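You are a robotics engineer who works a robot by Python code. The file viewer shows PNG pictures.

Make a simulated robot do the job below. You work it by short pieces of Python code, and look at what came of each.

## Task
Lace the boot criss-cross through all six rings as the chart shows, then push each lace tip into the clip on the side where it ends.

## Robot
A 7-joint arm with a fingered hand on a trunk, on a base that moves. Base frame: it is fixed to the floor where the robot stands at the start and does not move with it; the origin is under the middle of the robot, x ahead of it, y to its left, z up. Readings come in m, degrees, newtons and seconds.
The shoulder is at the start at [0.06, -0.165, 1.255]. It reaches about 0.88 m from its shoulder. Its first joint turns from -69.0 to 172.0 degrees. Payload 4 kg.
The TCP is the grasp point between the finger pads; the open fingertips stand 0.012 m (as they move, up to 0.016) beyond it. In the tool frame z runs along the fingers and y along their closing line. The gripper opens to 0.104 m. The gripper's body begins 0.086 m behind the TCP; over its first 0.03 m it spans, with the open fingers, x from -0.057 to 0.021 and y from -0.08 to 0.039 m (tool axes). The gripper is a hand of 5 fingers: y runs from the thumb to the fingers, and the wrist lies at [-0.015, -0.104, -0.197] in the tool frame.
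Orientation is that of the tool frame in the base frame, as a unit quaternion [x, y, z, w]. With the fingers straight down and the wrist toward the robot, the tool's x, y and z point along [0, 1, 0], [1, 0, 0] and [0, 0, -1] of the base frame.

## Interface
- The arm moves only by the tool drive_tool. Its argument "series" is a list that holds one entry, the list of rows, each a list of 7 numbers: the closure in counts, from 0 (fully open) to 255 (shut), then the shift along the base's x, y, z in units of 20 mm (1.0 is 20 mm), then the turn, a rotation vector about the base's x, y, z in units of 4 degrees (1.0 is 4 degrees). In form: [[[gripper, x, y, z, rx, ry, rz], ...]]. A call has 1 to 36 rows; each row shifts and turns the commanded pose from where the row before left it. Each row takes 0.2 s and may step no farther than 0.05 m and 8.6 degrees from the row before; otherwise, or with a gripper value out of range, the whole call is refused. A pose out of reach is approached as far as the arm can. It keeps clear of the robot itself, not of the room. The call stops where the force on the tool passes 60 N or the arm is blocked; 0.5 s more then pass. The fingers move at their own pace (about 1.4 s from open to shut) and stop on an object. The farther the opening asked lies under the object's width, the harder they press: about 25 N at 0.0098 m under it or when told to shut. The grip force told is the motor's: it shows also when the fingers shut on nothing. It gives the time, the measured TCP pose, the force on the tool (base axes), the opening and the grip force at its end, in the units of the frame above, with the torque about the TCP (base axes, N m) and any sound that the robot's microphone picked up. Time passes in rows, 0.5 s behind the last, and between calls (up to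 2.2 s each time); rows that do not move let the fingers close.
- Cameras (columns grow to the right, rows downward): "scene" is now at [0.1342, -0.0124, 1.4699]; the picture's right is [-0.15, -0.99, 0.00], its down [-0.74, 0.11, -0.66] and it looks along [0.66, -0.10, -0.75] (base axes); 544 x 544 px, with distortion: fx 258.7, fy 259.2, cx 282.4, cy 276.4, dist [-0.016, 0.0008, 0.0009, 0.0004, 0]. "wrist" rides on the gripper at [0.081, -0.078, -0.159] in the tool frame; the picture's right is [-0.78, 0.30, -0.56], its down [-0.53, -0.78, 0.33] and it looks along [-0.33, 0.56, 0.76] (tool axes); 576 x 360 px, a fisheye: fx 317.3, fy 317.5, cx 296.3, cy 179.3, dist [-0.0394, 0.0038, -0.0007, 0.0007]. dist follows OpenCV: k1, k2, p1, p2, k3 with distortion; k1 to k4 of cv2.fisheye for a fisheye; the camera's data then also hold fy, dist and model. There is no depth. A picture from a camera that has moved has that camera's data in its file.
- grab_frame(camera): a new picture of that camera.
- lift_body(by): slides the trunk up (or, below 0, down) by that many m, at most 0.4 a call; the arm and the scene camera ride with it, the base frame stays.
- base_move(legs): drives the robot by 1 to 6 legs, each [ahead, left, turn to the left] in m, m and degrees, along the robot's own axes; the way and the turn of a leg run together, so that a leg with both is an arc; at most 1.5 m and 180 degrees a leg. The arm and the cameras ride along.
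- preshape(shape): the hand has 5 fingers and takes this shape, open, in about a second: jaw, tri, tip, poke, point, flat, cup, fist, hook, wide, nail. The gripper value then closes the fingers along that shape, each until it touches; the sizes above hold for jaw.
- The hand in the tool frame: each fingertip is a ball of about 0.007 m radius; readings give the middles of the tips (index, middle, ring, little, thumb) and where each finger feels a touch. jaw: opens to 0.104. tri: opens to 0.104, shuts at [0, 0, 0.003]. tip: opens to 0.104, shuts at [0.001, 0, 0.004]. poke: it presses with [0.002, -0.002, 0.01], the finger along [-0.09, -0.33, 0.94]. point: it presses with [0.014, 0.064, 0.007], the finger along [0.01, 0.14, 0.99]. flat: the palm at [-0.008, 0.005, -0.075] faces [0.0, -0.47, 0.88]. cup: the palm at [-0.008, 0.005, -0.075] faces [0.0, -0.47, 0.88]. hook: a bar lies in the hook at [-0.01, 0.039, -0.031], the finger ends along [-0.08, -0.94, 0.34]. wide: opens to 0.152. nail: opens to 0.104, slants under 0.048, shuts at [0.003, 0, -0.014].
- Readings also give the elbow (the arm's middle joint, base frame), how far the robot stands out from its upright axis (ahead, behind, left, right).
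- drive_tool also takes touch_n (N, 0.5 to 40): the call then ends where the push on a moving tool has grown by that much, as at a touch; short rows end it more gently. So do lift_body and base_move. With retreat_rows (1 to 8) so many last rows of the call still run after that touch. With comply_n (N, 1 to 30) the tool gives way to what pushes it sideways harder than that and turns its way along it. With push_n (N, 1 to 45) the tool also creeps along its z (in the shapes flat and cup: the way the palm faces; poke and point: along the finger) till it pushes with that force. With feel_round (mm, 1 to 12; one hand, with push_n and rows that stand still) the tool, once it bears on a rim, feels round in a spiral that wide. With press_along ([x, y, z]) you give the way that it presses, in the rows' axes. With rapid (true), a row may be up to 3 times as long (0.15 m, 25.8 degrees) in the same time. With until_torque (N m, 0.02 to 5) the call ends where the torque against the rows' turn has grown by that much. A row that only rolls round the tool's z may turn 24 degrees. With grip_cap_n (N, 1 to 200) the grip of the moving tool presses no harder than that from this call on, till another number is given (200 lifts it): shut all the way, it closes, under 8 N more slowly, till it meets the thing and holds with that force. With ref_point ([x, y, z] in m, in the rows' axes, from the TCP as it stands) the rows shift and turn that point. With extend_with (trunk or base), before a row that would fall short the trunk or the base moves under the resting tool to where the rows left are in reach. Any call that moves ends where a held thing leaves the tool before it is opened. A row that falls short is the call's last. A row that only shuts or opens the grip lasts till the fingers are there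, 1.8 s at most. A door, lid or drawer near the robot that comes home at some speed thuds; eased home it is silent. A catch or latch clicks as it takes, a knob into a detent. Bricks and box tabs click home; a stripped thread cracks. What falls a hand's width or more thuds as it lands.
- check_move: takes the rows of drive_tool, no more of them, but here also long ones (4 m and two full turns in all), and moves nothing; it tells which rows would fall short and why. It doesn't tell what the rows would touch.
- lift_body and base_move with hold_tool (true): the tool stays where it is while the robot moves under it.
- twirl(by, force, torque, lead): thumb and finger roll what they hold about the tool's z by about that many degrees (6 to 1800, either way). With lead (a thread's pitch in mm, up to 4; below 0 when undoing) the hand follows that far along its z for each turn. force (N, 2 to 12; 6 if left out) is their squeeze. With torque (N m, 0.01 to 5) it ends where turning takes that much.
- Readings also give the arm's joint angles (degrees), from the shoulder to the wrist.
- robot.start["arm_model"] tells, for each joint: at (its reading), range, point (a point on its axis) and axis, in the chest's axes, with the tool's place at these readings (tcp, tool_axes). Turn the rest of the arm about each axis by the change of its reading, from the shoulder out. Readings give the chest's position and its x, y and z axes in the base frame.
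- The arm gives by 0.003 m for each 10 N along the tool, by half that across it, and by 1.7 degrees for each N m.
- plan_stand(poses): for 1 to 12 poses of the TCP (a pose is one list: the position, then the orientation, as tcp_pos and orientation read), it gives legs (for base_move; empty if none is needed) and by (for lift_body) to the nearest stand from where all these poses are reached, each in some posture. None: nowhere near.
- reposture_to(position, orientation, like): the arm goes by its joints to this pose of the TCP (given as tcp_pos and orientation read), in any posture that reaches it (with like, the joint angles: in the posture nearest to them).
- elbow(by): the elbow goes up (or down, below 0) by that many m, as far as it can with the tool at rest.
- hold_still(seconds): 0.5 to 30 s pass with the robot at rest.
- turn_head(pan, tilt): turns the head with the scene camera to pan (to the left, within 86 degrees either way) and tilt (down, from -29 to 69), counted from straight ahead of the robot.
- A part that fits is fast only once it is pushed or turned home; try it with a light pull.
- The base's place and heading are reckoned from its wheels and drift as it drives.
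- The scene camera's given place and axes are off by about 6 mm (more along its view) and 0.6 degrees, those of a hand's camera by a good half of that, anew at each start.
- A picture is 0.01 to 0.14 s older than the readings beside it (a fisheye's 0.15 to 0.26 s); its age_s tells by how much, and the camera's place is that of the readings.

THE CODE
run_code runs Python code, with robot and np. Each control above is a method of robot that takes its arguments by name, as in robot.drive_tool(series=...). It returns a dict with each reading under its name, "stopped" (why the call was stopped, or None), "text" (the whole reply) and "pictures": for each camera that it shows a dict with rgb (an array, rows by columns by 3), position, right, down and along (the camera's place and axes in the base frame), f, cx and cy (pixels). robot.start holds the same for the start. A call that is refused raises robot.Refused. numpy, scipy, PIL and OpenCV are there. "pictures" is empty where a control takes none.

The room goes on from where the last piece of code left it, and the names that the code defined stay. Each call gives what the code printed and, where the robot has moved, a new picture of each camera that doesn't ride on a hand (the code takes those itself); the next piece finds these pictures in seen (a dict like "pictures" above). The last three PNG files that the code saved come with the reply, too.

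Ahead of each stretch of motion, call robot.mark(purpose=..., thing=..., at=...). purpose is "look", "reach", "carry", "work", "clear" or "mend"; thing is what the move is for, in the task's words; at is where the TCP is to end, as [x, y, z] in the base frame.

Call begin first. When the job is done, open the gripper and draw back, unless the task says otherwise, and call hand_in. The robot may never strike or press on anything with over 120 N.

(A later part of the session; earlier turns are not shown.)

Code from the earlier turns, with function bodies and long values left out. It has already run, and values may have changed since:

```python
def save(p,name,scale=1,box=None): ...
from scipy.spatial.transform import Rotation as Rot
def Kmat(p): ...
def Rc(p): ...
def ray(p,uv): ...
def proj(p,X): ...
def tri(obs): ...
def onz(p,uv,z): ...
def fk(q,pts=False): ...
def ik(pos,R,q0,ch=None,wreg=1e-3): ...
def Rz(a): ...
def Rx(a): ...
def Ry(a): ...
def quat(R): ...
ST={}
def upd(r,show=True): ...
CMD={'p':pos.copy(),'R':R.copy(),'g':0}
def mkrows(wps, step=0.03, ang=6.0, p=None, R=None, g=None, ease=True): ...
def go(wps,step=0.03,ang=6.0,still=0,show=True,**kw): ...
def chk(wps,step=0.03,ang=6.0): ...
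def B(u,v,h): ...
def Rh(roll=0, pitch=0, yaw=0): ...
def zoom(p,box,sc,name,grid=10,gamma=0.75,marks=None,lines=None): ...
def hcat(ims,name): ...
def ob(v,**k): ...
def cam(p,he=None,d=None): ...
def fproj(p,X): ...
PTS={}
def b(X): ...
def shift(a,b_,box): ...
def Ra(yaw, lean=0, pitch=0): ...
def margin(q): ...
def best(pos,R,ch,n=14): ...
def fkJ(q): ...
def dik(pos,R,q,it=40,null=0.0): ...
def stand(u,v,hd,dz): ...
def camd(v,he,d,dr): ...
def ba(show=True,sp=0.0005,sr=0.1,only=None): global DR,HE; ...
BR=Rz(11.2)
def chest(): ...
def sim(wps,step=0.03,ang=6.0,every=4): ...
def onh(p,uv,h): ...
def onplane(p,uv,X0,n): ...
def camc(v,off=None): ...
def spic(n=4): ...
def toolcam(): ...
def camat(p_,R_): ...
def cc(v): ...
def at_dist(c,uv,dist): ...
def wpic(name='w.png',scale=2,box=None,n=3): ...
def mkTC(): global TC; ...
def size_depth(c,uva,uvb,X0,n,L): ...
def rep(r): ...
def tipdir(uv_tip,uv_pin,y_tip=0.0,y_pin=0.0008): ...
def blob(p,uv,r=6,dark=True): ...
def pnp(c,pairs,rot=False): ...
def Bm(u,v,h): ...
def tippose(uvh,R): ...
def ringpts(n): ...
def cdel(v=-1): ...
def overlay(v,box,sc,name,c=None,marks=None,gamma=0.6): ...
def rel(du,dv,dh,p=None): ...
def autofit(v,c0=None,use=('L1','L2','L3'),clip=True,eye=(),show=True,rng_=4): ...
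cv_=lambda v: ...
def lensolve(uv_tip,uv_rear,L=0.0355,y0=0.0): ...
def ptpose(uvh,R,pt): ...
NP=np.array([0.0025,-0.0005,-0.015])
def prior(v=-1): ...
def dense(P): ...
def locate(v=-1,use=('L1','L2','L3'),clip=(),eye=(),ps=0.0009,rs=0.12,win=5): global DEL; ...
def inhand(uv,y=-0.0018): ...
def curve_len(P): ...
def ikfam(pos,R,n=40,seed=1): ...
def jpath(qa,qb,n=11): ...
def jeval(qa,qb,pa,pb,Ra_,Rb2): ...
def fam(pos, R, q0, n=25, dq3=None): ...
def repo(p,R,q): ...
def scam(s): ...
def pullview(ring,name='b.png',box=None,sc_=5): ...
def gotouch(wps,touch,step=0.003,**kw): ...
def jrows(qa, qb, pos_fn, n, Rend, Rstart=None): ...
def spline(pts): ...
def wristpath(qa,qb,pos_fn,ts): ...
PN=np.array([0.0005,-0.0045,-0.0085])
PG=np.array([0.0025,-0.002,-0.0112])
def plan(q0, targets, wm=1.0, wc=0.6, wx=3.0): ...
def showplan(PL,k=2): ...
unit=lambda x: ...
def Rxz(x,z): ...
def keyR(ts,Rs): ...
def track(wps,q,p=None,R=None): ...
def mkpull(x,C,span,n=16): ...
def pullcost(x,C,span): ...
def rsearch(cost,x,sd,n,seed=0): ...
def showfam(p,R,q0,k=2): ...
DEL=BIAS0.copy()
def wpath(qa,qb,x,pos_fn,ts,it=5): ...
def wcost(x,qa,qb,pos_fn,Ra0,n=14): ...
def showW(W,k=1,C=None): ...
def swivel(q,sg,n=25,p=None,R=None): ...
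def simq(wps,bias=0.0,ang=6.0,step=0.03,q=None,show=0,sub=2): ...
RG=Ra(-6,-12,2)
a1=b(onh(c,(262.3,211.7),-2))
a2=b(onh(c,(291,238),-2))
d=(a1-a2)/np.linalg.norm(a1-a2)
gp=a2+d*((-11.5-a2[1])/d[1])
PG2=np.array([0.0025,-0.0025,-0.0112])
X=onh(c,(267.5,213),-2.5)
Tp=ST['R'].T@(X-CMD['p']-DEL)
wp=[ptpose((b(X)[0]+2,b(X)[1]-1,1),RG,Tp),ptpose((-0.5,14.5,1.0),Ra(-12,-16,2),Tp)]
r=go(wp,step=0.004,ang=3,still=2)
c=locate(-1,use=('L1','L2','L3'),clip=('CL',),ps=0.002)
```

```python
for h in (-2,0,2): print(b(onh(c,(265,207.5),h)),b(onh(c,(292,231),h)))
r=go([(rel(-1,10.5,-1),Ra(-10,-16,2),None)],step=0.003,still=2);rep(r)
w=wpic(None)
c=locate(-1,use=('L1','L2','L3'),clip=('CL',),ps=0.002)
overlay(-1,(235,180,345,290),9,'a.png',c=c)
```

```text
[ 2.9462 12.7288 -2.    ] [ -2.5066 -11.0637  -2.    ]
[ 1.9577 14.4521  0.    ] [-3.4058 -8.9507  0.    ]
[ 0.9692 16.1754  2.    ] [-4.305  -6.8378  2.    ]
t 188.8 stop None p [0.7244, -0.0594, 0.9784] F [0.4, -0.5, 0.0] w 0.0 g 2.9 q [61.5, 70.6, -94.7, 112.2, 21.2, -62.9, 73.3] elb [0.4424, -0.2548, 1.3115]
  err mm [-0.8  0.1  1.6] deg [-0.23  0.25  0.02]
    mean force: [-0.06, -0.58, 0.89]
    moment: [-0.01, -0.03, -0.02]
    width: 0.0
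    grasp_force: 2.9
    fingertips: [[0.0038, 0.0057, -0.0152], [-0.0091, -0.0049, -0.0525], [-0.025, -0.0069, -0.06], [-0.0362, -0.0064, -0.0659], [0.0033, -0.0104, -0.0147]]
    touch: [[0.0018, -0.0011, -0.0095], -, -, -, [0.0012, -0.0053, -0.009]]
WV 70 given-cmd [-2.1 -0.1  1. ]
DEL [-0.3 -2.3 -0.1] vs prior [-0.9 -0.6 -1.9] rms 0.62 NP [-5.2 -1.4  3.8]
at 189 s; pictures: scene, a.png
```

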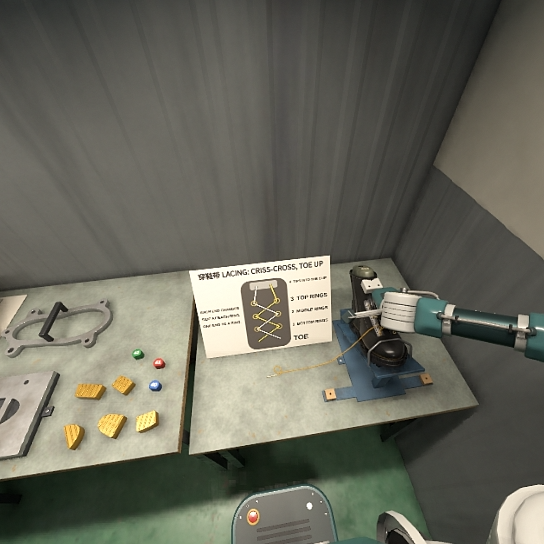

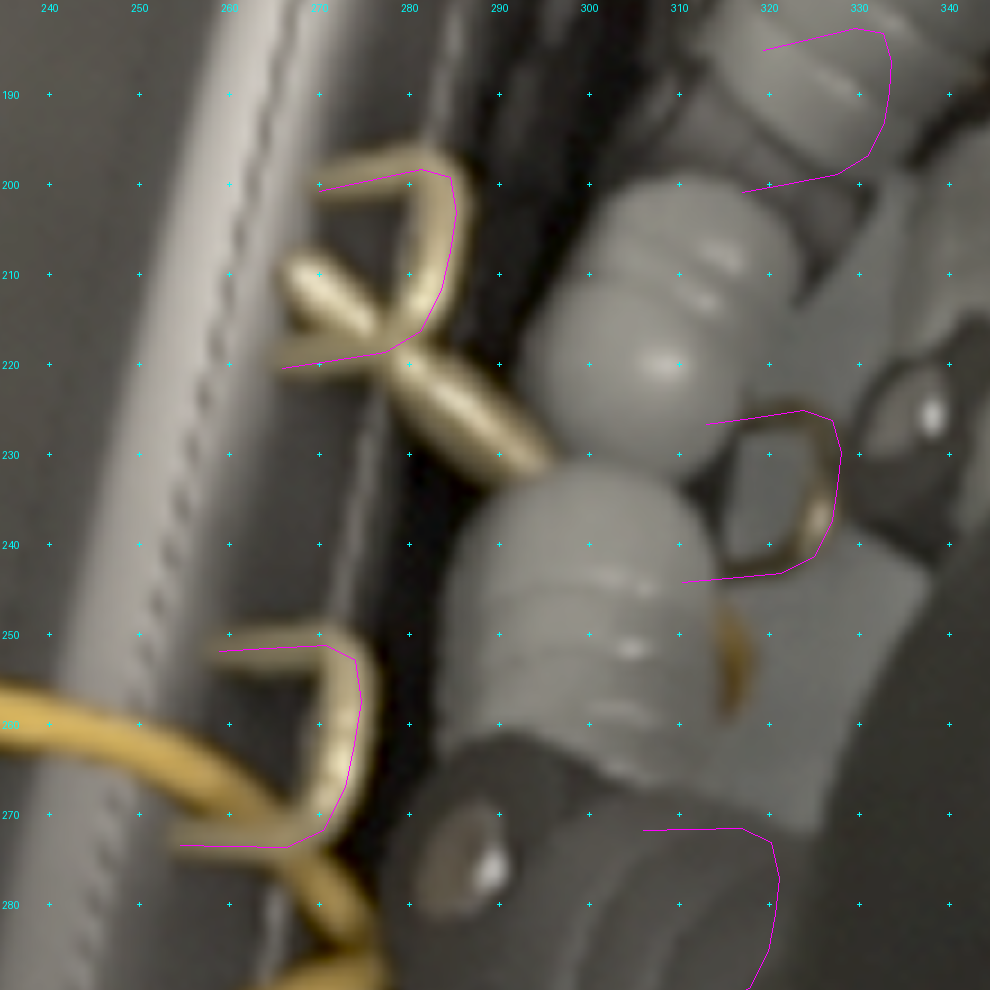

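```python
PN=np.array([0.0015,-0.003,-0.009])
print(b(CMD['p']+DEL+ST['R']@PN))
wp=[ptpose((-2.5,3,-1.5),Ra(-6,-10,2),PN),ptpose((-0.5,8,-1.3),Ra(-1,-4,2),PN)]
r=go(wp,step=0.003,ang=3)
r=gotouch([ptpose((0.0,14.5,-1.3),Ra(1,1,2),PN)],2.5,step=0.002);rep(r)
w=wpic(None)
c=locate(-1,use=('L1','L3'),clip=('CL',),ps=0.002)
overlay(-1,(235,180,345,290),9,'a.png',c=c)
print(b(CMD['p']+DEL+ST['R']@PN),[np.round(b(CMD['p']+DEL+ST['R']@np.array(r['fingertips'][i])),1) for i in (0,4)])
```

```text
[-7.9027 -3.6021 -1.7669]
t 190.5 stop None p [0.7292, -0.045, 0.9785] F [-0.2, 0.1, 1.0] w 0.0 g 3.3 q [61.2, 75.1, -93.8, 109.7, 27.7, -42.3, 66.6] elb [0.4209, -0.2701, 1.3231]
  err mm [-1.3 -0.7  1.8] deg [-0.26 -0.28 -0.14]
t 191.7 stop stopped in row 3: the force on the tool changed by as much as was asked; the commanded pose now lies on the row's line, as far along as the tool got p [0.7306, -0.0431, 0.9787] F [0.9, -2.8, -0.2] w 0.0 g 3.8 q [61.3, 75.7, -93.9, 109.0, 30.3, -39.2, 64.6] elb [0.4229, -0.2684, 1.3258]
    moment: [0.03, 0.02, 0.04]
    width: 0.0
    grasp_force: 3.8
    fingertips: [[0.0038, 0.0057, -0.0152], [-0.0091, -0.0049, -0.0525], [-0.025, -0.0069, -0.06], [-0.0362, -0.0064, -0.0659], [0.0036, -0.0088, -0.0147]]
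    touch: [[0.0034, 0.001, -0.0114], -, -, -, [0.0026, -0.0068, -0.0102]]
WV 71 given-cmd [-1.9 -2.1  0. ]
DEL [ 0.9 -2.4  0.3] vs prior [-0.   1.5 -0.5] rms 0.40 NP [ 3.1 11.1  5.2]
[ 0.7844  9.8704 -0.8656] [array([ 9.3, 12.4,  5.5]), array([-5.2, 12.2,  4.6])]
at 192 s; pictures: scene, a.png
```

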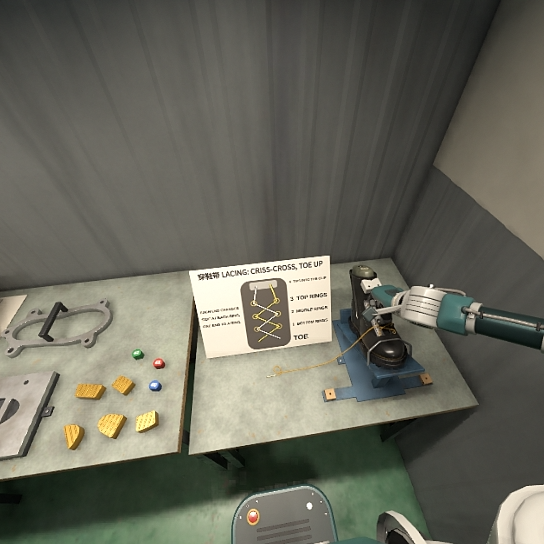

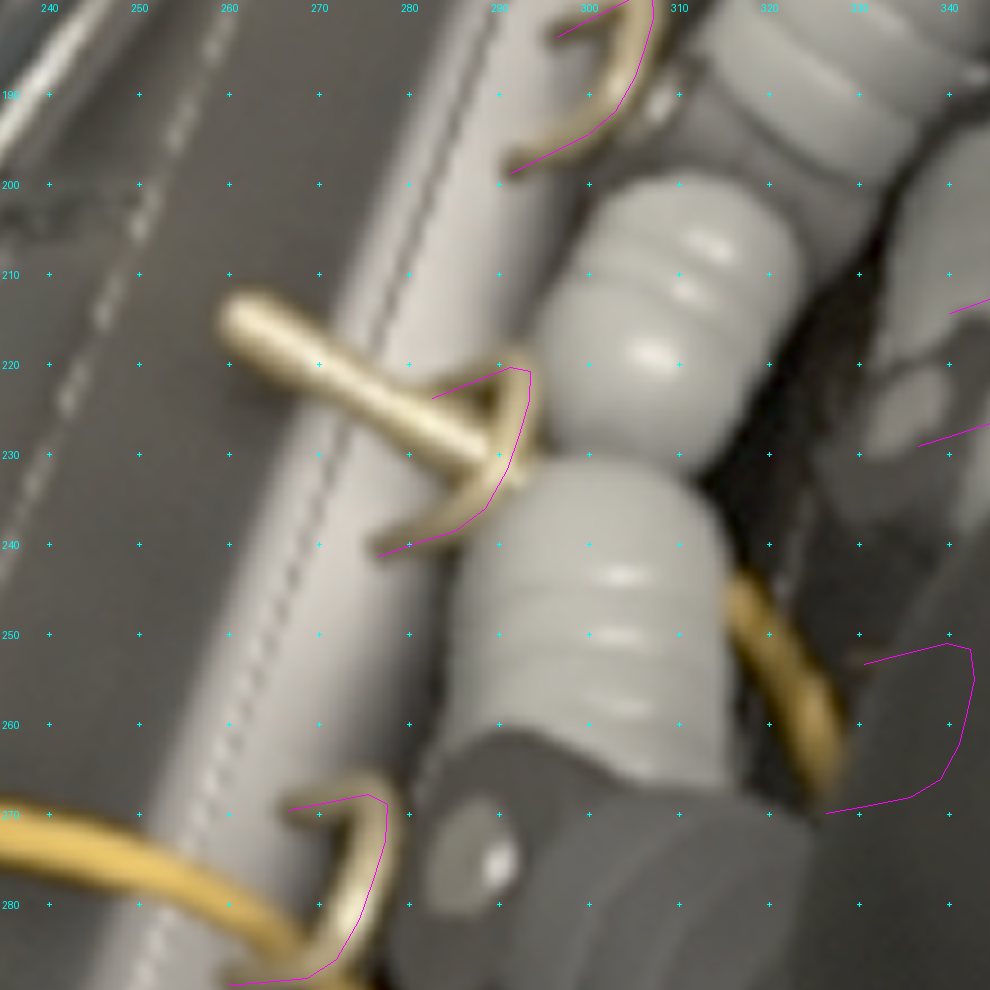

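```python
T_=inhand((260.3,214.2),-0.003);print(b(CMD['p']+DEL+ST['R']@T_))
if Rot.from_matrix(CMD['R']@ST['R'].T).magnitude()>0.01: CMD['R']=ST['R'].copy()
robot.mark(purpose='reach',thing='lace tip on the outer side of the middle left ring',at=ptpose((0.5,28.5,-3.5),Ra(0,-12,2),PG)[0].tolist())
r=go([(rel(-0.5,-0.5,-1.8),None,None),(None,None,226)],still=1);rep(r)
w=wpic(None)
c=locate(-1,use=('L1','L3'),clip=('CL',),ps=0.002)
overlay(-1,(235,180,345,290),9,'a.png',c=c)
```

```text
in hand [ 29.3  -3.  -10.3]
[ 0.8388 37.6746 -0.6047]
t 193.5 stop None p [0.7285, -0.0435, 0.976] F [0.1, 0.6, -0.8] w 0.0123 g 0.1 q [61.1, 75.7, -93.9, 108.5, 30.5, -38.3, 64.7] elb [0.4229, -0.2684, 1.3258]
  err mm [-1.4 -0.8  1.2] deg [0.72 0.26 0.29]
    mean force: [-0.23, -0.18, -0.29]
    moment: [0.0, 0.0, 0.0]
    width: 0.0123
    grasp_force: 0.1
    fingertips: [[0.0039, 0.0127, -0.0135], [-0.0093, -0.0041, -0.0481], [-0.0255, -0.0068, -0.0558], [-0.0352, -0.0083, -0.0623], [0.0022, -0.0137, -0.0153]]
WV 72 given-cmd [-1.  -0.8  1.6]
DEL [ 1.4 -1.5  0.7] vs prior [-0.4  1.  -1.7] rms 0.40 NP [ 3.1 11.3  3.8]
at 194 s; pictures: scene, a.png
```

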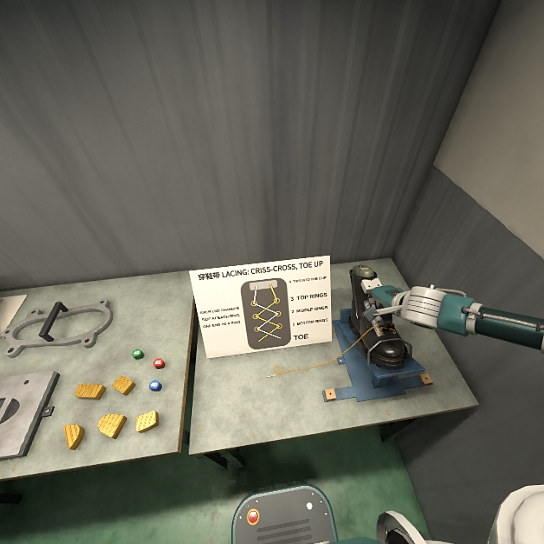

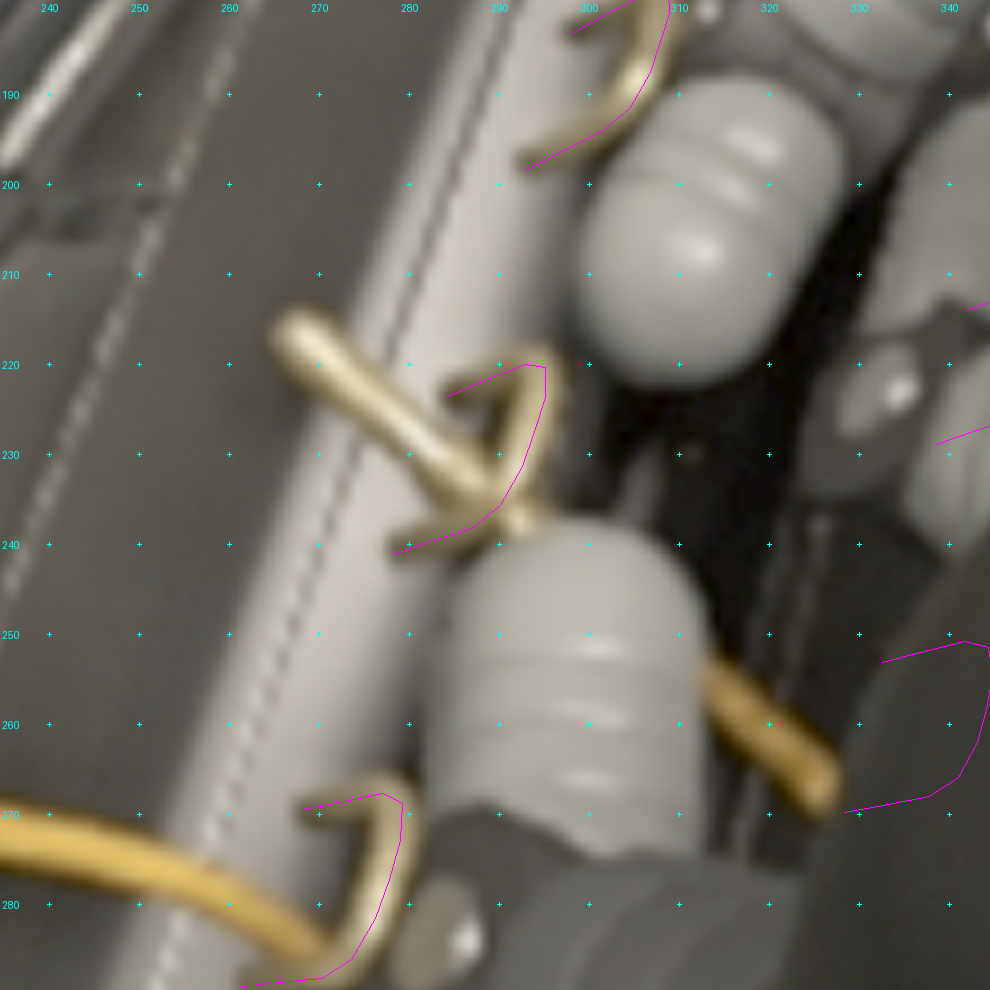

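```python
for h in (-5,-3.5,-2,0): print(h,[np.round(b(onh(c,uv,h)),1) for uv in [(266.3,215.3),(283,230.5),(293,238.5),(314,256),(326,267)]])
s=spic(4);zoom(s,(355,295,405,335),16,'b.png',gamma=0.7,grid=10)
```

```text
-5 [array([ 4.1, 33. , -5. ]), array([ 1.3, 19.7, -5. ]), array([ 0.2, 11.8, -5. ]), array([-2.8, -6.1, -5. ]), array([ -5.4, -17.2,  -5. ])]
-3.5 [array([ 3.2, 33.6, -3.5]), array([ 0.5, 20.5, -3.5]), array([-0.6, 12.6, -3.5]), array([-3.6, -5. , -3.5]), array([ -6.1, -16. ,  -3.5])]
-2 [array([ 2.4, 34.3, -2. ]), array([-0.3, 21.3, -2. ]), array([-1.4, 13.5, -2. ]), array([-4.3, -4. , -2. ]), array([ -6.8, -14.8,  -2. ])]
0 [array([ 1.3, 35.1,  0. ]), array([-1.3, 22.4,  0. ]), array([-2.4, 14.6,  0. ]), array([-5.4, -2.6,  0. ]), array([ -7.8, -13.3,   0. ])]
at 194 s; pictures: b.png
```

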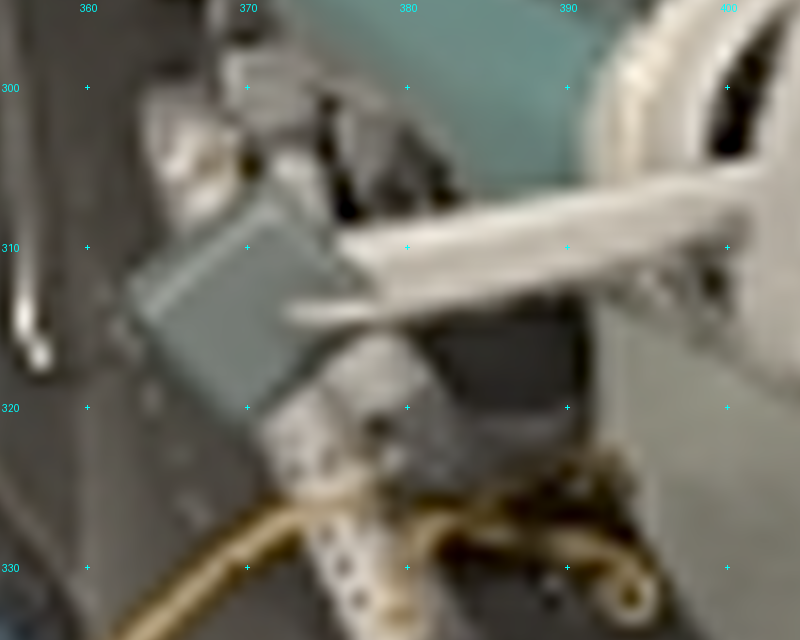

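```python
RG=Ra(-6,-2,2)
wp=[ptpose((-2.2,3.5,-1),RG,PG),ptpose((-2.2,3.0,-4.0),RG,PG)]
robot.mark(purpose='reach',thing='rear of the lace tip in the middle left ring',at=wp[-1][0].tolist())
r=go(wp,step=0.004,ang=4,still=2);rep(r)
w=wpic(None)
c=locate(-1,use=('L1','L2','L3'),clip=('CL',),ps=0.002)
overlay(-1,(235,180,345,290),9,'a.png',c=c,marks=[fproj(c,CMD['p']+DEL+ST['R']@PG)[0]])
print(b(CMD['p']+DEL+ST['R']@PG))
```

```text
t 195.6 stop None p [0.7264, -0.0535, 0.9735] F [0.1, 0.4, 0.7] w 0.0122 g 0.2 q [59.1, 76.3, -92.8, 109.3, 26.9, -40.9, 71.9] elb [0.4162, -0.2731, 1.3246]
  err mm [-1.  -1.7  2.6] deg [ 0.8  -0.08  0.44]
    mean force: [0.03, -0.37, -0.08]
    moment: [0.0, -0.01, -0.02]
    width: 0.0122
    grasp_force: 0.2
    fingertips: [[0.0039, 0.0127, -0.0135], [-0.0093, -0.0041, -0.0481], [-0.0255, -0.0075, -0.0552], [-0.0352, -0.0083, -0.0623], [0.0022, -0.0137, -0.0153]]
WV 73 given-cmd [-2.8 -0.3  2.9]
DEL [-0.2 -2.2  1.2] vs prior [-0.2 -0.2 -2.5] rms 0.39 NP [-2.5  2.   0.3]
[-3.8748  2.1109 -3.529 ]
at 196 s; pictures: scene, a.png
```

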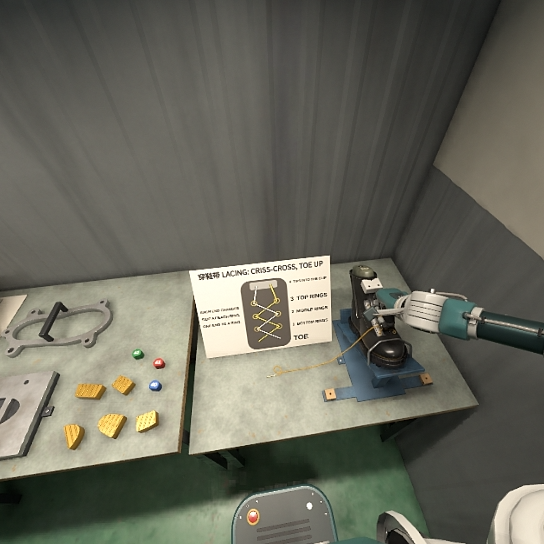

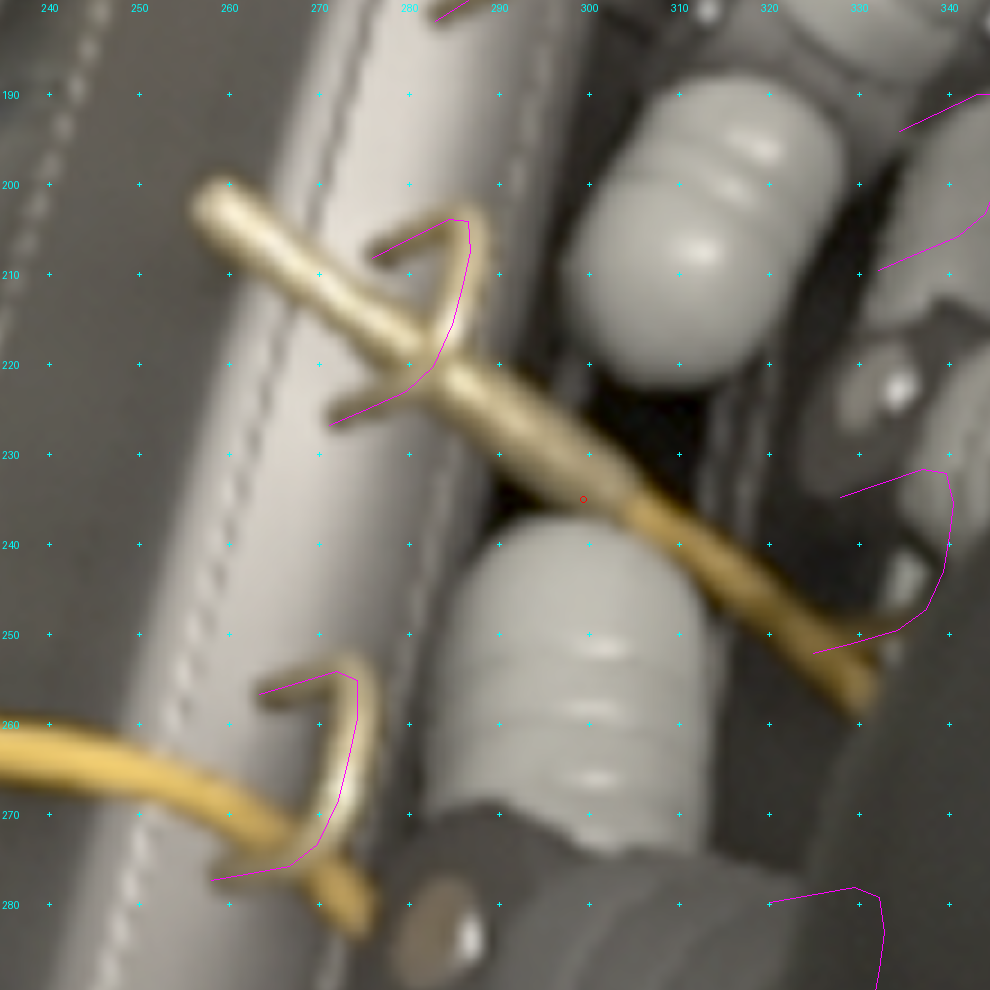

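```python
r=go([(rel(1.2,1.0,-0.8),None,None),(None,None,255)],still=3,grip_cap_n=3);rep(r)
w=wpic(None)
c=locate(-1,use=('L1','L2','L3'),clip=('CL',),ps=0.002)
overlay(-1,(235,180,345,290),9,'a.png',c=c)
```

```text
t 197.2 stop None p [0.728, -0.0541, 0.9712] F [1.4, -2.9, 1.9] w 0.0001 g 2.6 q [59.1, 76.0, -92.8, 109.0, 27.0, -41.0, 71.8] elb [0.4192, -0.2715, 1.3234]
  err mm [-0.4 -3.5  1.1] deg [ 0.73 -0.16  0.36]
    mean force: [1.29, -1.84, 1.46]
    moment: [0.01, 0.03, -0.03]
    width: 0.0001
    grasp_force: 2.6
    fingertips: [[0.0036, 0.0052, -0.0131], [-0.0092, -0.0042, -0.0521], [-0.0247, -0.0057, -0.0596], [-0.0368, -0.0083, -0.0656], [0.0032, -0.0103, -0.0145]]
    touch: [[0.0066, 0.0001, -0.0077], -, -, -, [0.002, -0.0044, -0.0094]]
WV 74 given-cmd [-1.7 -2.1  2.2]
DEL [ 0.6 -3.5  1.1] vs prior [-0.5  0.3 -1.9] rms 0.48 NP [-0.5  1.8 -0.5]
at 197 s; pictures: scene, a.png
```

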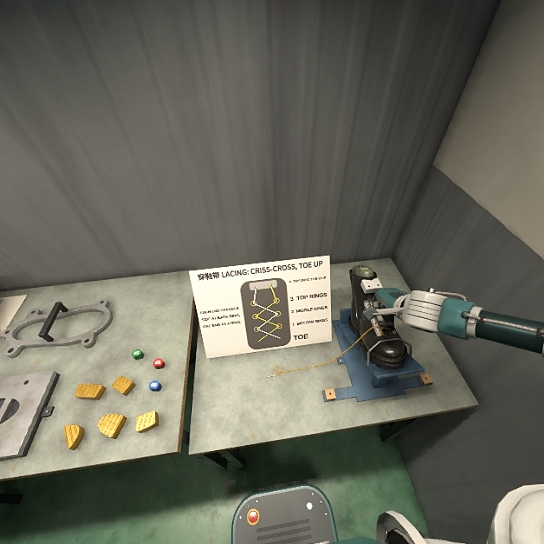

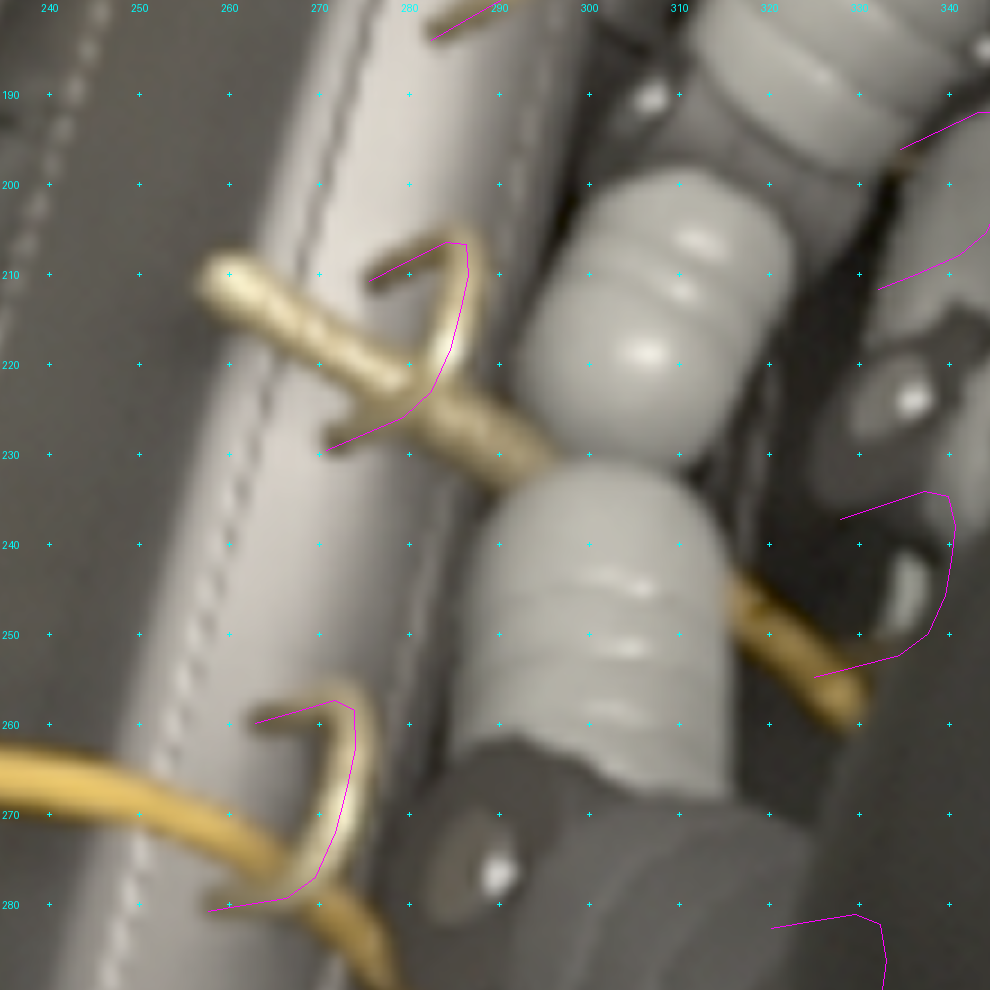

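```python
DEL=BR@np.array([0.5,-2.4,0.8])/1000
wp=[ptpose((-2.0,2.5,-2.3),Ra(-5,-2,2),PN),ptpose((-0.8,7,-1.8),Ra(-1,-2,2),PN)]
robot.mark(purpose='work',thing='lace tip, through the middle left ring',at=ptpose((0,11,-2),Ra(0,0,2),PN)[0].tolist())
r=go(wp,step=0.003,ang=3)
r=gotouch([ptpose((-0.5,13,-2.2),Ra(0,-1,2),PN)],2.2,step=0.002);rep(r)
w=wpic(None)
c=locate(-1,use=('L1','L3'),clip=('CL',),ps=0.002)
overlay(-1,(235,180,345,290),9,'a.png',c=c)
print(b(CMD['p']+DEL+ST['R']@PN))
```

```text
t 198.4 stop None p [0.7297, -0.0454, 0.9772] F [0.3, -0.1, 0.0] w 0.0001 g 2.9 q [60.5, 76.1, -93.3, 108.5, 30.9, -38.1, 64.6] elb [0.4173, -0.2692, 1.3248]
  err mm [ 0.1 -0.3  2. ] deg [0.52 0.36 0.48]
t 199.8 stop stopped in row 4: the force on the tool changed by as much as was asked; the commanded pose now lies on the row's line, as far along as the tool got p [0.7278, -0.0448, 0.9761] F [-0.3, -1.1, -0.1] w 0.0001 g 2.5 q [60.5, 76.1, -93.2, 108.3, 31.9, -37.1, 63.7] elb [0.4191, -0.2728, 1.3241]
    moment: [0.03, 0.0, -0.03]
    width: 0.0001
    grasp_force: 2.5
    fingertips: [[0.0053, 0.0035, -0.0131], [-0.0092, -0.0042, -0.0521], [-0.0247, -0.0057, -0.0596], [-0.037, -0.0069, -0.0656], [0.0032, -0.0103, -0.0145]]
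    touch: [[0.0041, -0.0006, -0.0099], -, -, -, [0.0022, -0.0052, -0.0094]]
WV 75 given-cmd [-2.  -0.4  1.1]
DEL [ 0.6 -1.4  0.2] vs prior [-0.2  0.7 -1.6] rms 0.44 NP [ 1.7 10.   3.7]
[-0.5828  8.9682 -2.3903]
at 200 s; pictures: scene, a.png
```

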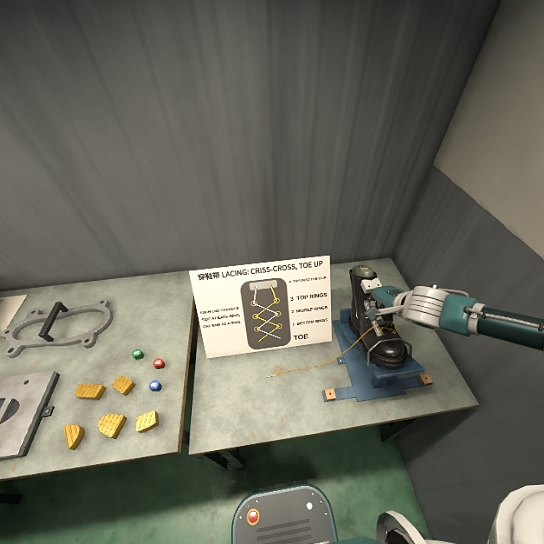

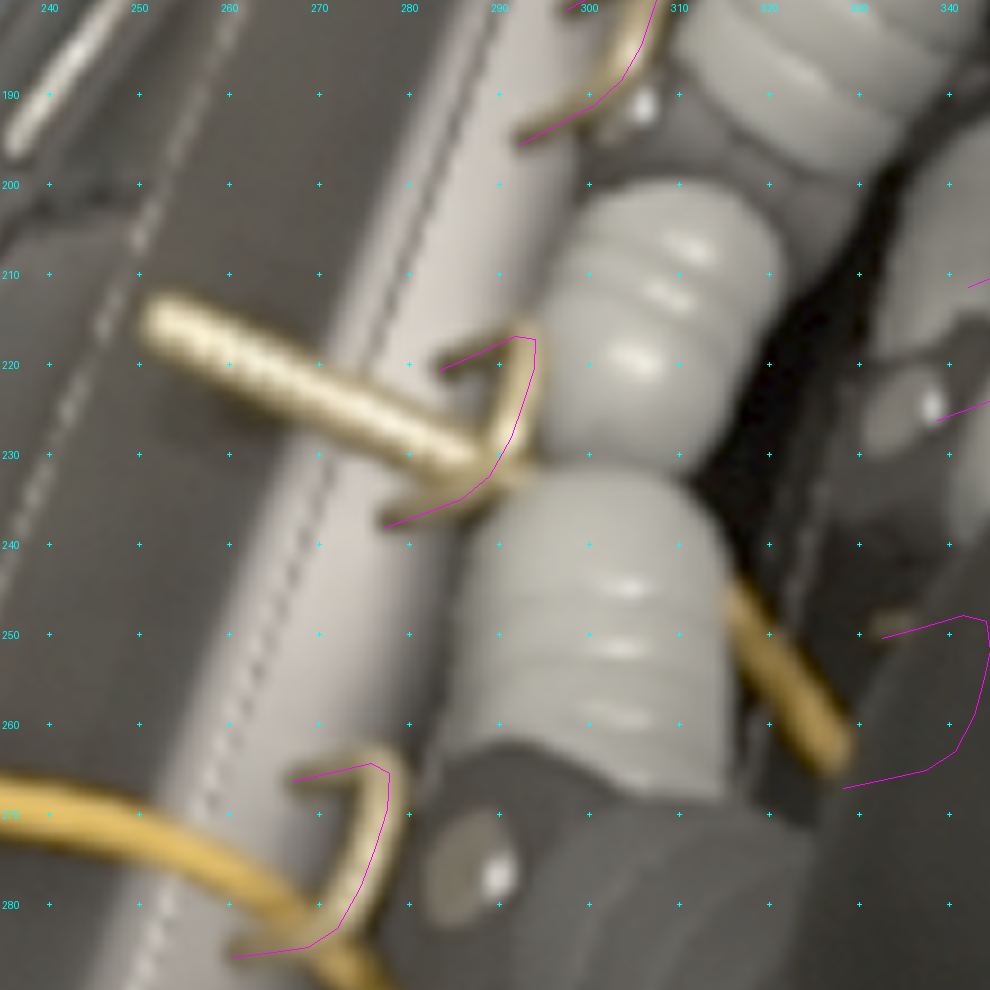

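```python
if Rot.from_matrix(CMD['R']@ST['R'].T).magnitude()>0.01: CMD['R']=ST['R'].copy()
RO=Ra(0,-12,2)
robot.mark(purpose='reach',thing='lace tip on the outer side of the middle left ring',at=ptpose((0.5,29,-4.5),RO,PG)[0].tolist())
r=go([(rel(0,0,-1.0),None,None),(None,None,224)],still=1)
r=go([ptpose((1.5,10.5,16),Ra(0,-2,2),NP),ptpose((1.5,20,19),Ra(0,-6,2),NP),ptpose((1.5,29.5,16),Ra(0,-10,2),NP),ptpose((1.5,31,8),RO,NP)],step=0.008,ang=4,still=2);rep(r)
w=wpic(None)
c=locate(-1,use=('L1','L3'),clip=('CL',),eye=(),ps=0.002)
overlay(-1,(245,180,365,300),8,'a.png',c=c,marks=[fproj(c,CMD['p']+DEL+ST['R']@PG)[0]])
s=spic(4);zoom(s,(345,285,415,345),12,'b.png',gamma=0.7,grid=10)
```

```text
t 201.6 stop None p [0.7274, -0.0434, 0.9746] F [-0.3, -0.7, 0.2] w 0.0146 g 0.7 q [60.0, 76.1, -93.1, 108.4, 30.5, -36.8, 64.8] elb [0.417, -0.2695, 1.3226]
  err mm [-2.1  0.5  0.5] deg [ 0.12 -0.4   0.09]
t 202.4 stop stopped in row 2: the held thing left the tool; the commanded pose is now the measured one p [0.7273, -0.0433, 0.9765] F [-0.2, -0.4, 0.1] w 0.0136 g 0.0 q [60.1, 76.2, -92.8, 108.6, 31.3, -37.2, 64.0] elb [0.4168, -0.2703, 1.3266]
time_s: 202.4
tcp_pos: [0.7273, -0.0433, 0.9765]
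orientation: [0.634, 0.773, 0.009, 0.016]
contact_force: [-0.2, -0.4, 0.1]
moment: [0.04, -0.04, 0.01]
width: 0.0136
grasp_force: 0.0
shape: nail
fingertips: [[0.0026, 0.0143, -0.0144], [-0.0079, -0.0034, -0.047], [-0.0245, -0.0061, -0.0547], [-0.0372, -0.0074, -0.0623], [0.0012, -0.0143, -0.0151]]
joint angles: [60.1, 76.2, -92.8, 108.6, 31.3, -37.2, 64.0]
elbow: [0.4168, -0.2703, 1.3266]
joints allow a turn about the tool's z of: [140.0, -10.0]
trunk travel left (down, up): [-0.872, 0.038]
robot x, y, heading: [0.1771, 0.1759, 11.6]
stands out: [0.552, 0.24, 0.24, 0.562]
chest position: [0.1817, 0.1767, 1.3762]
chest axes: [[0.9804, 0.197, -0.0018], [-0.197, 0.9804, 0.0039], [0.0025, -0.0035, 1.0]]
head pan, tilt: [-8.5, 48.3]
stopped in row 2: the held thing left the tool; the commanded pose is now the measured one
    moment: [0.04, -0.04, 0.01]
    width: 0.0136
    grasp_force: 0.0
    fingertips: [[0.0026, 0.0143, -0.0144], [-0.0079, -0.0034, -0.047], [-0.0245, -0.0061, -0.0547], [-0.0372, -0.0074, -0.0623], [0.0012, -0.0143, -0.0151]]
WV 76 given-cmd [-0.  -0.6  1. ]
DEL [ 2.3 -0.9 -0.3] vs prior [-0.5  1.4 -2.1] rms 0.40 NP [ 1.3 11.6  4.5]
at 203 s; pictures: scene, a.png, b.png
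```

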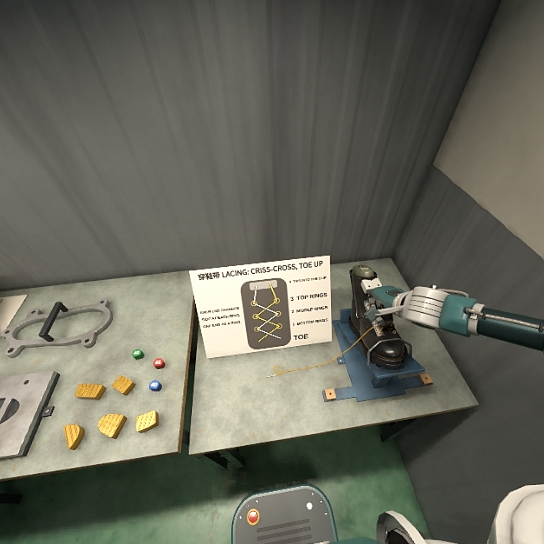

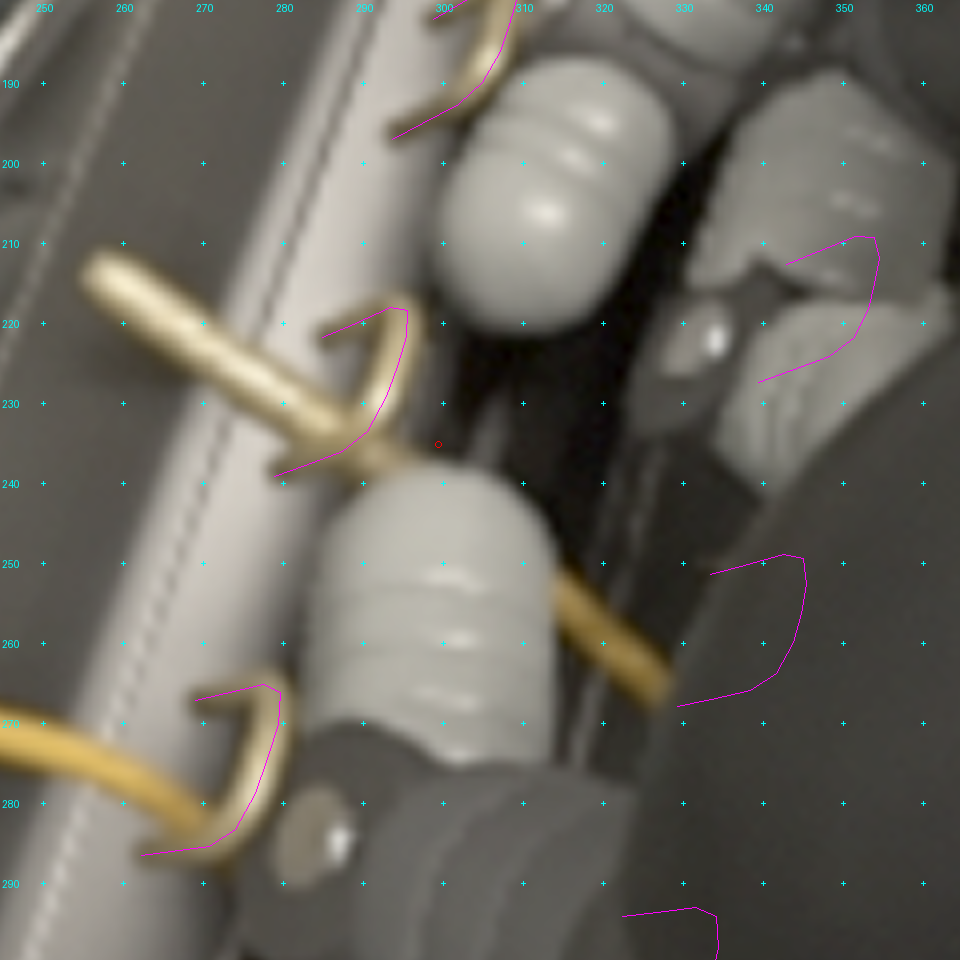

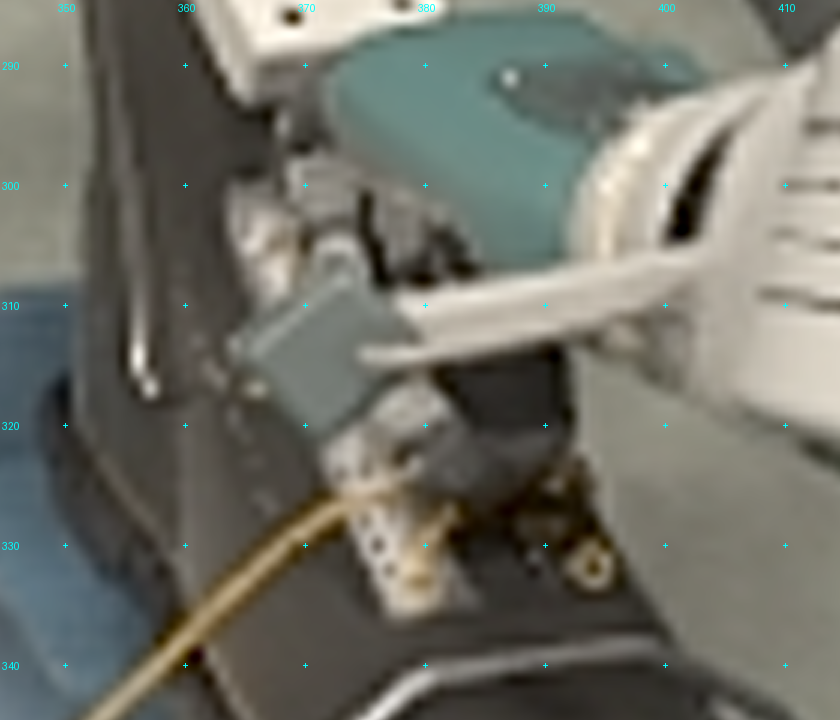

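```python
for h in (-7,-5,-3.5,-2): print(h,[np.round(b(onh(c,uv,h)),1) for uv in [(255.5,212.5),(275,226),(292,237.5)]],np.round(proj(scam(s),onh(c,(257,213.5),h)),1))
r=go([ptpose((1.5,11,16),Ra(0,-2,2),NP),ptpose((1.5,20,19),Ra(0,-6,2),NP),ptpose((1.8,29.5,16),Ra(0,-10,2),NP),ptpose((2,31,8),RO,NP)],step=0.008,ang=4,still=2);rep(r)
w=wpic(None)
c=locate(-1,use=('L1','L2'),clip=('CL',),eye=(),ps=0.002)
overlay(-1,(245,180,365,300),8,'a.png',c=c,marks=[fproj(c,CMD['p']+DEL+ST['R']@PG)[0]])
s=spic(4);zoom(s,(345,285,415,345),12,'b.png',gamma=0.7,grid=10)
```

```text
-7 [array([ 1.8, 38.9, -7. ]), array([ 0.9, 24.6, -7. ]), array([ 0.2, 11.5, -7. ])] [365.2 316.5]
-5 [array([ 0.7, 39.7, -5. ]), array([-0.2, 25.5, -5. ]), array([-0.9, 12.6, -5. ])] [365.3 316.4]
-3.5 [array([-0.1, 40.2, -3.5]), array([-1. , 26.2, -3.5]), array([-1.7, 13.4, -3.5])] [365.3 316.4]
-2 [array([-0.9, 40.8, -2. ]), array([-1.8, 26.9, -2. ]), array([-2.5, 14.2, -2. ])] [365.3 316.4]
t 204.7 stop None p [0.724, -0.0263, 0.9813] F [1.0, 0.2, 0.0] w 0.0136 g 0.0 q [59.8, 71.2, -92.2, 113.1, 22.1, -53.9, 67.0] elb [0.4385, -0.2546, 1.3129]
  err mm [-0.7  0.6  0.5] deg [ 0.32 -0.14  0.04]
    mean force: [0.16, -0.04, -0.51]
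    moment: [-0.01, -0.03, 0.02]
    width: 0.0136
    grasp_force: 0.0
    fingertips: [[0.0026, 0.0143, -0.0144], [-0.0079, -0.0034, -0.047], [-0.0245, -0.0061, -0.0547], [-0.0372, -0.0074, -0.0623], [0.0012, -0.0143, -0.0151]]
WV 77 given-cmd [-0.1  0.3  0.9]
DEL [-3.   8.3  8.7] vs prior [-5.7  9.7  7. ] rms 0.95 NP [-3.4 40.1 17. ]
at 205 s; pictures: scene, a.png, b.png
```

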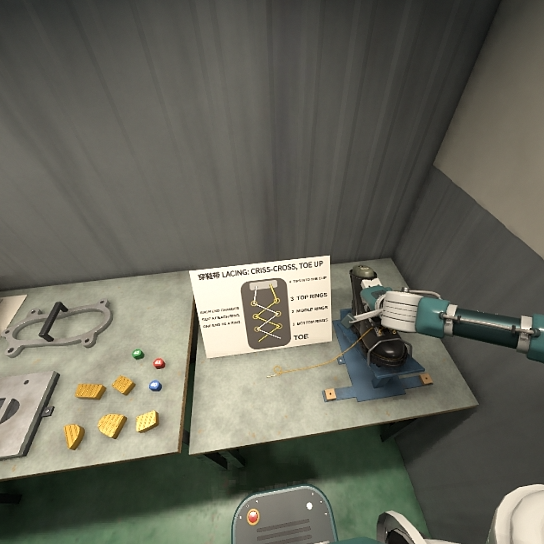

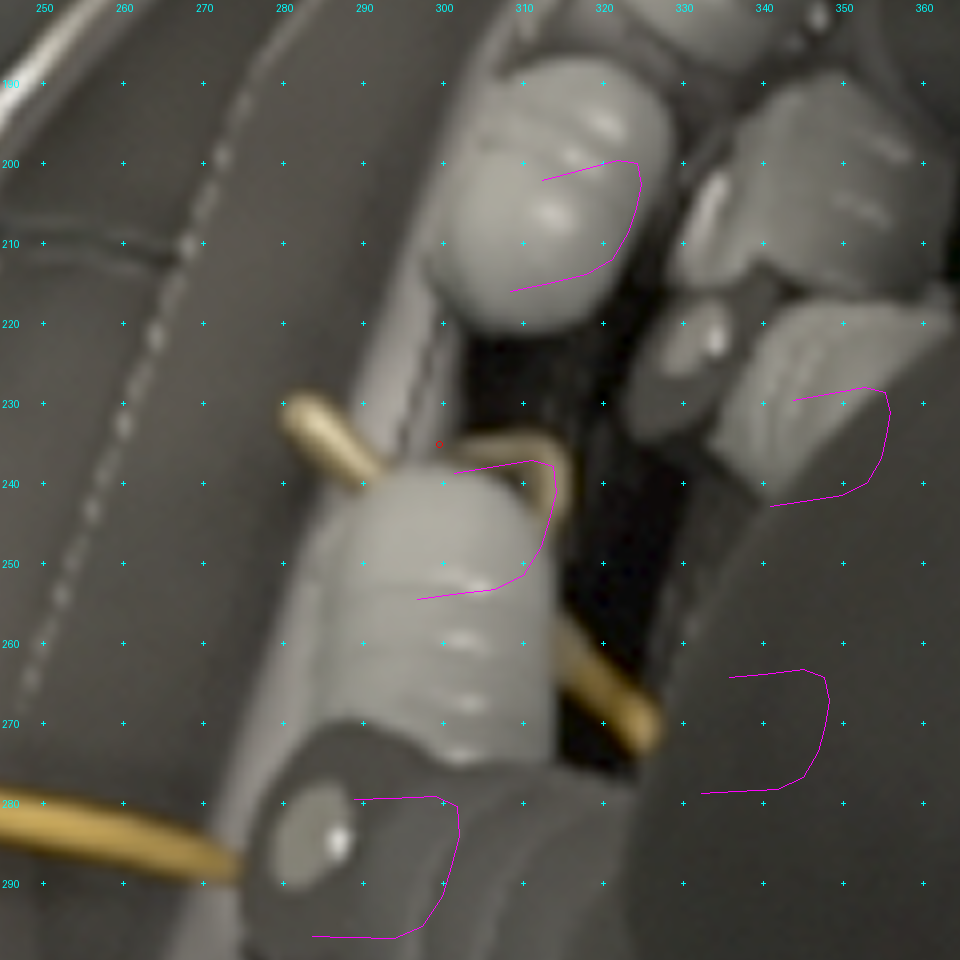

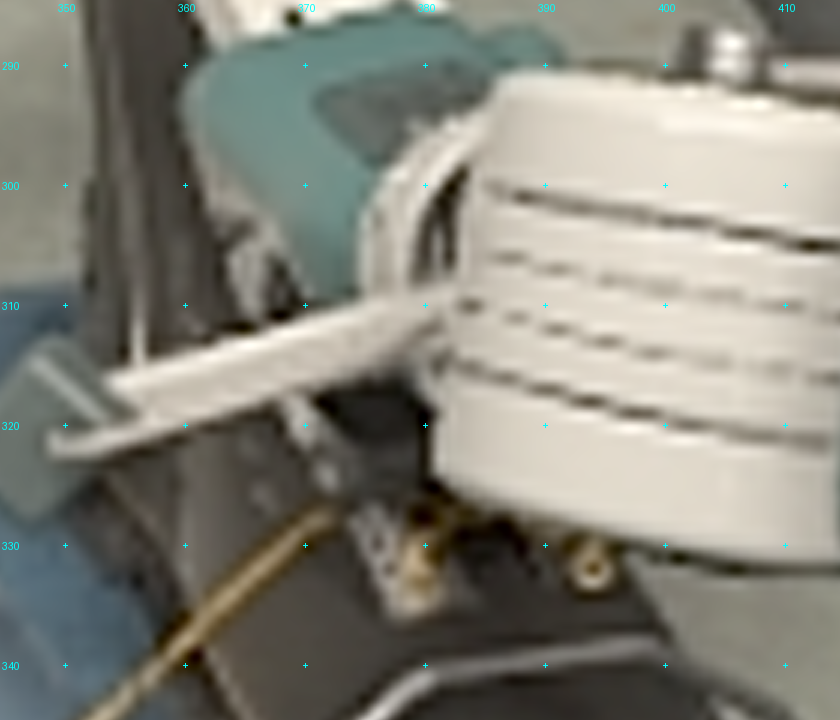

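```python
c=locate(-1,use=(),ps=0.002)
print(fproj(c,np.array([PTS[n] for n in ['EL','ER','CL','CR']])))
overlay(-1,(220,70,420,350),4,'a.png',c=c)
```

```text
DEL [ 2.7 -1.4  1.7] vs prior [0. 0. 0.] rms 0.00 NP [ 2.4 30.4 10. ]
[[269.2979 330.3857]
 [313.7637 348.0228]
 [380.271  148.251 ]
 [398.9905 172.688 ]]
at 205 s; pictures: a.png
```

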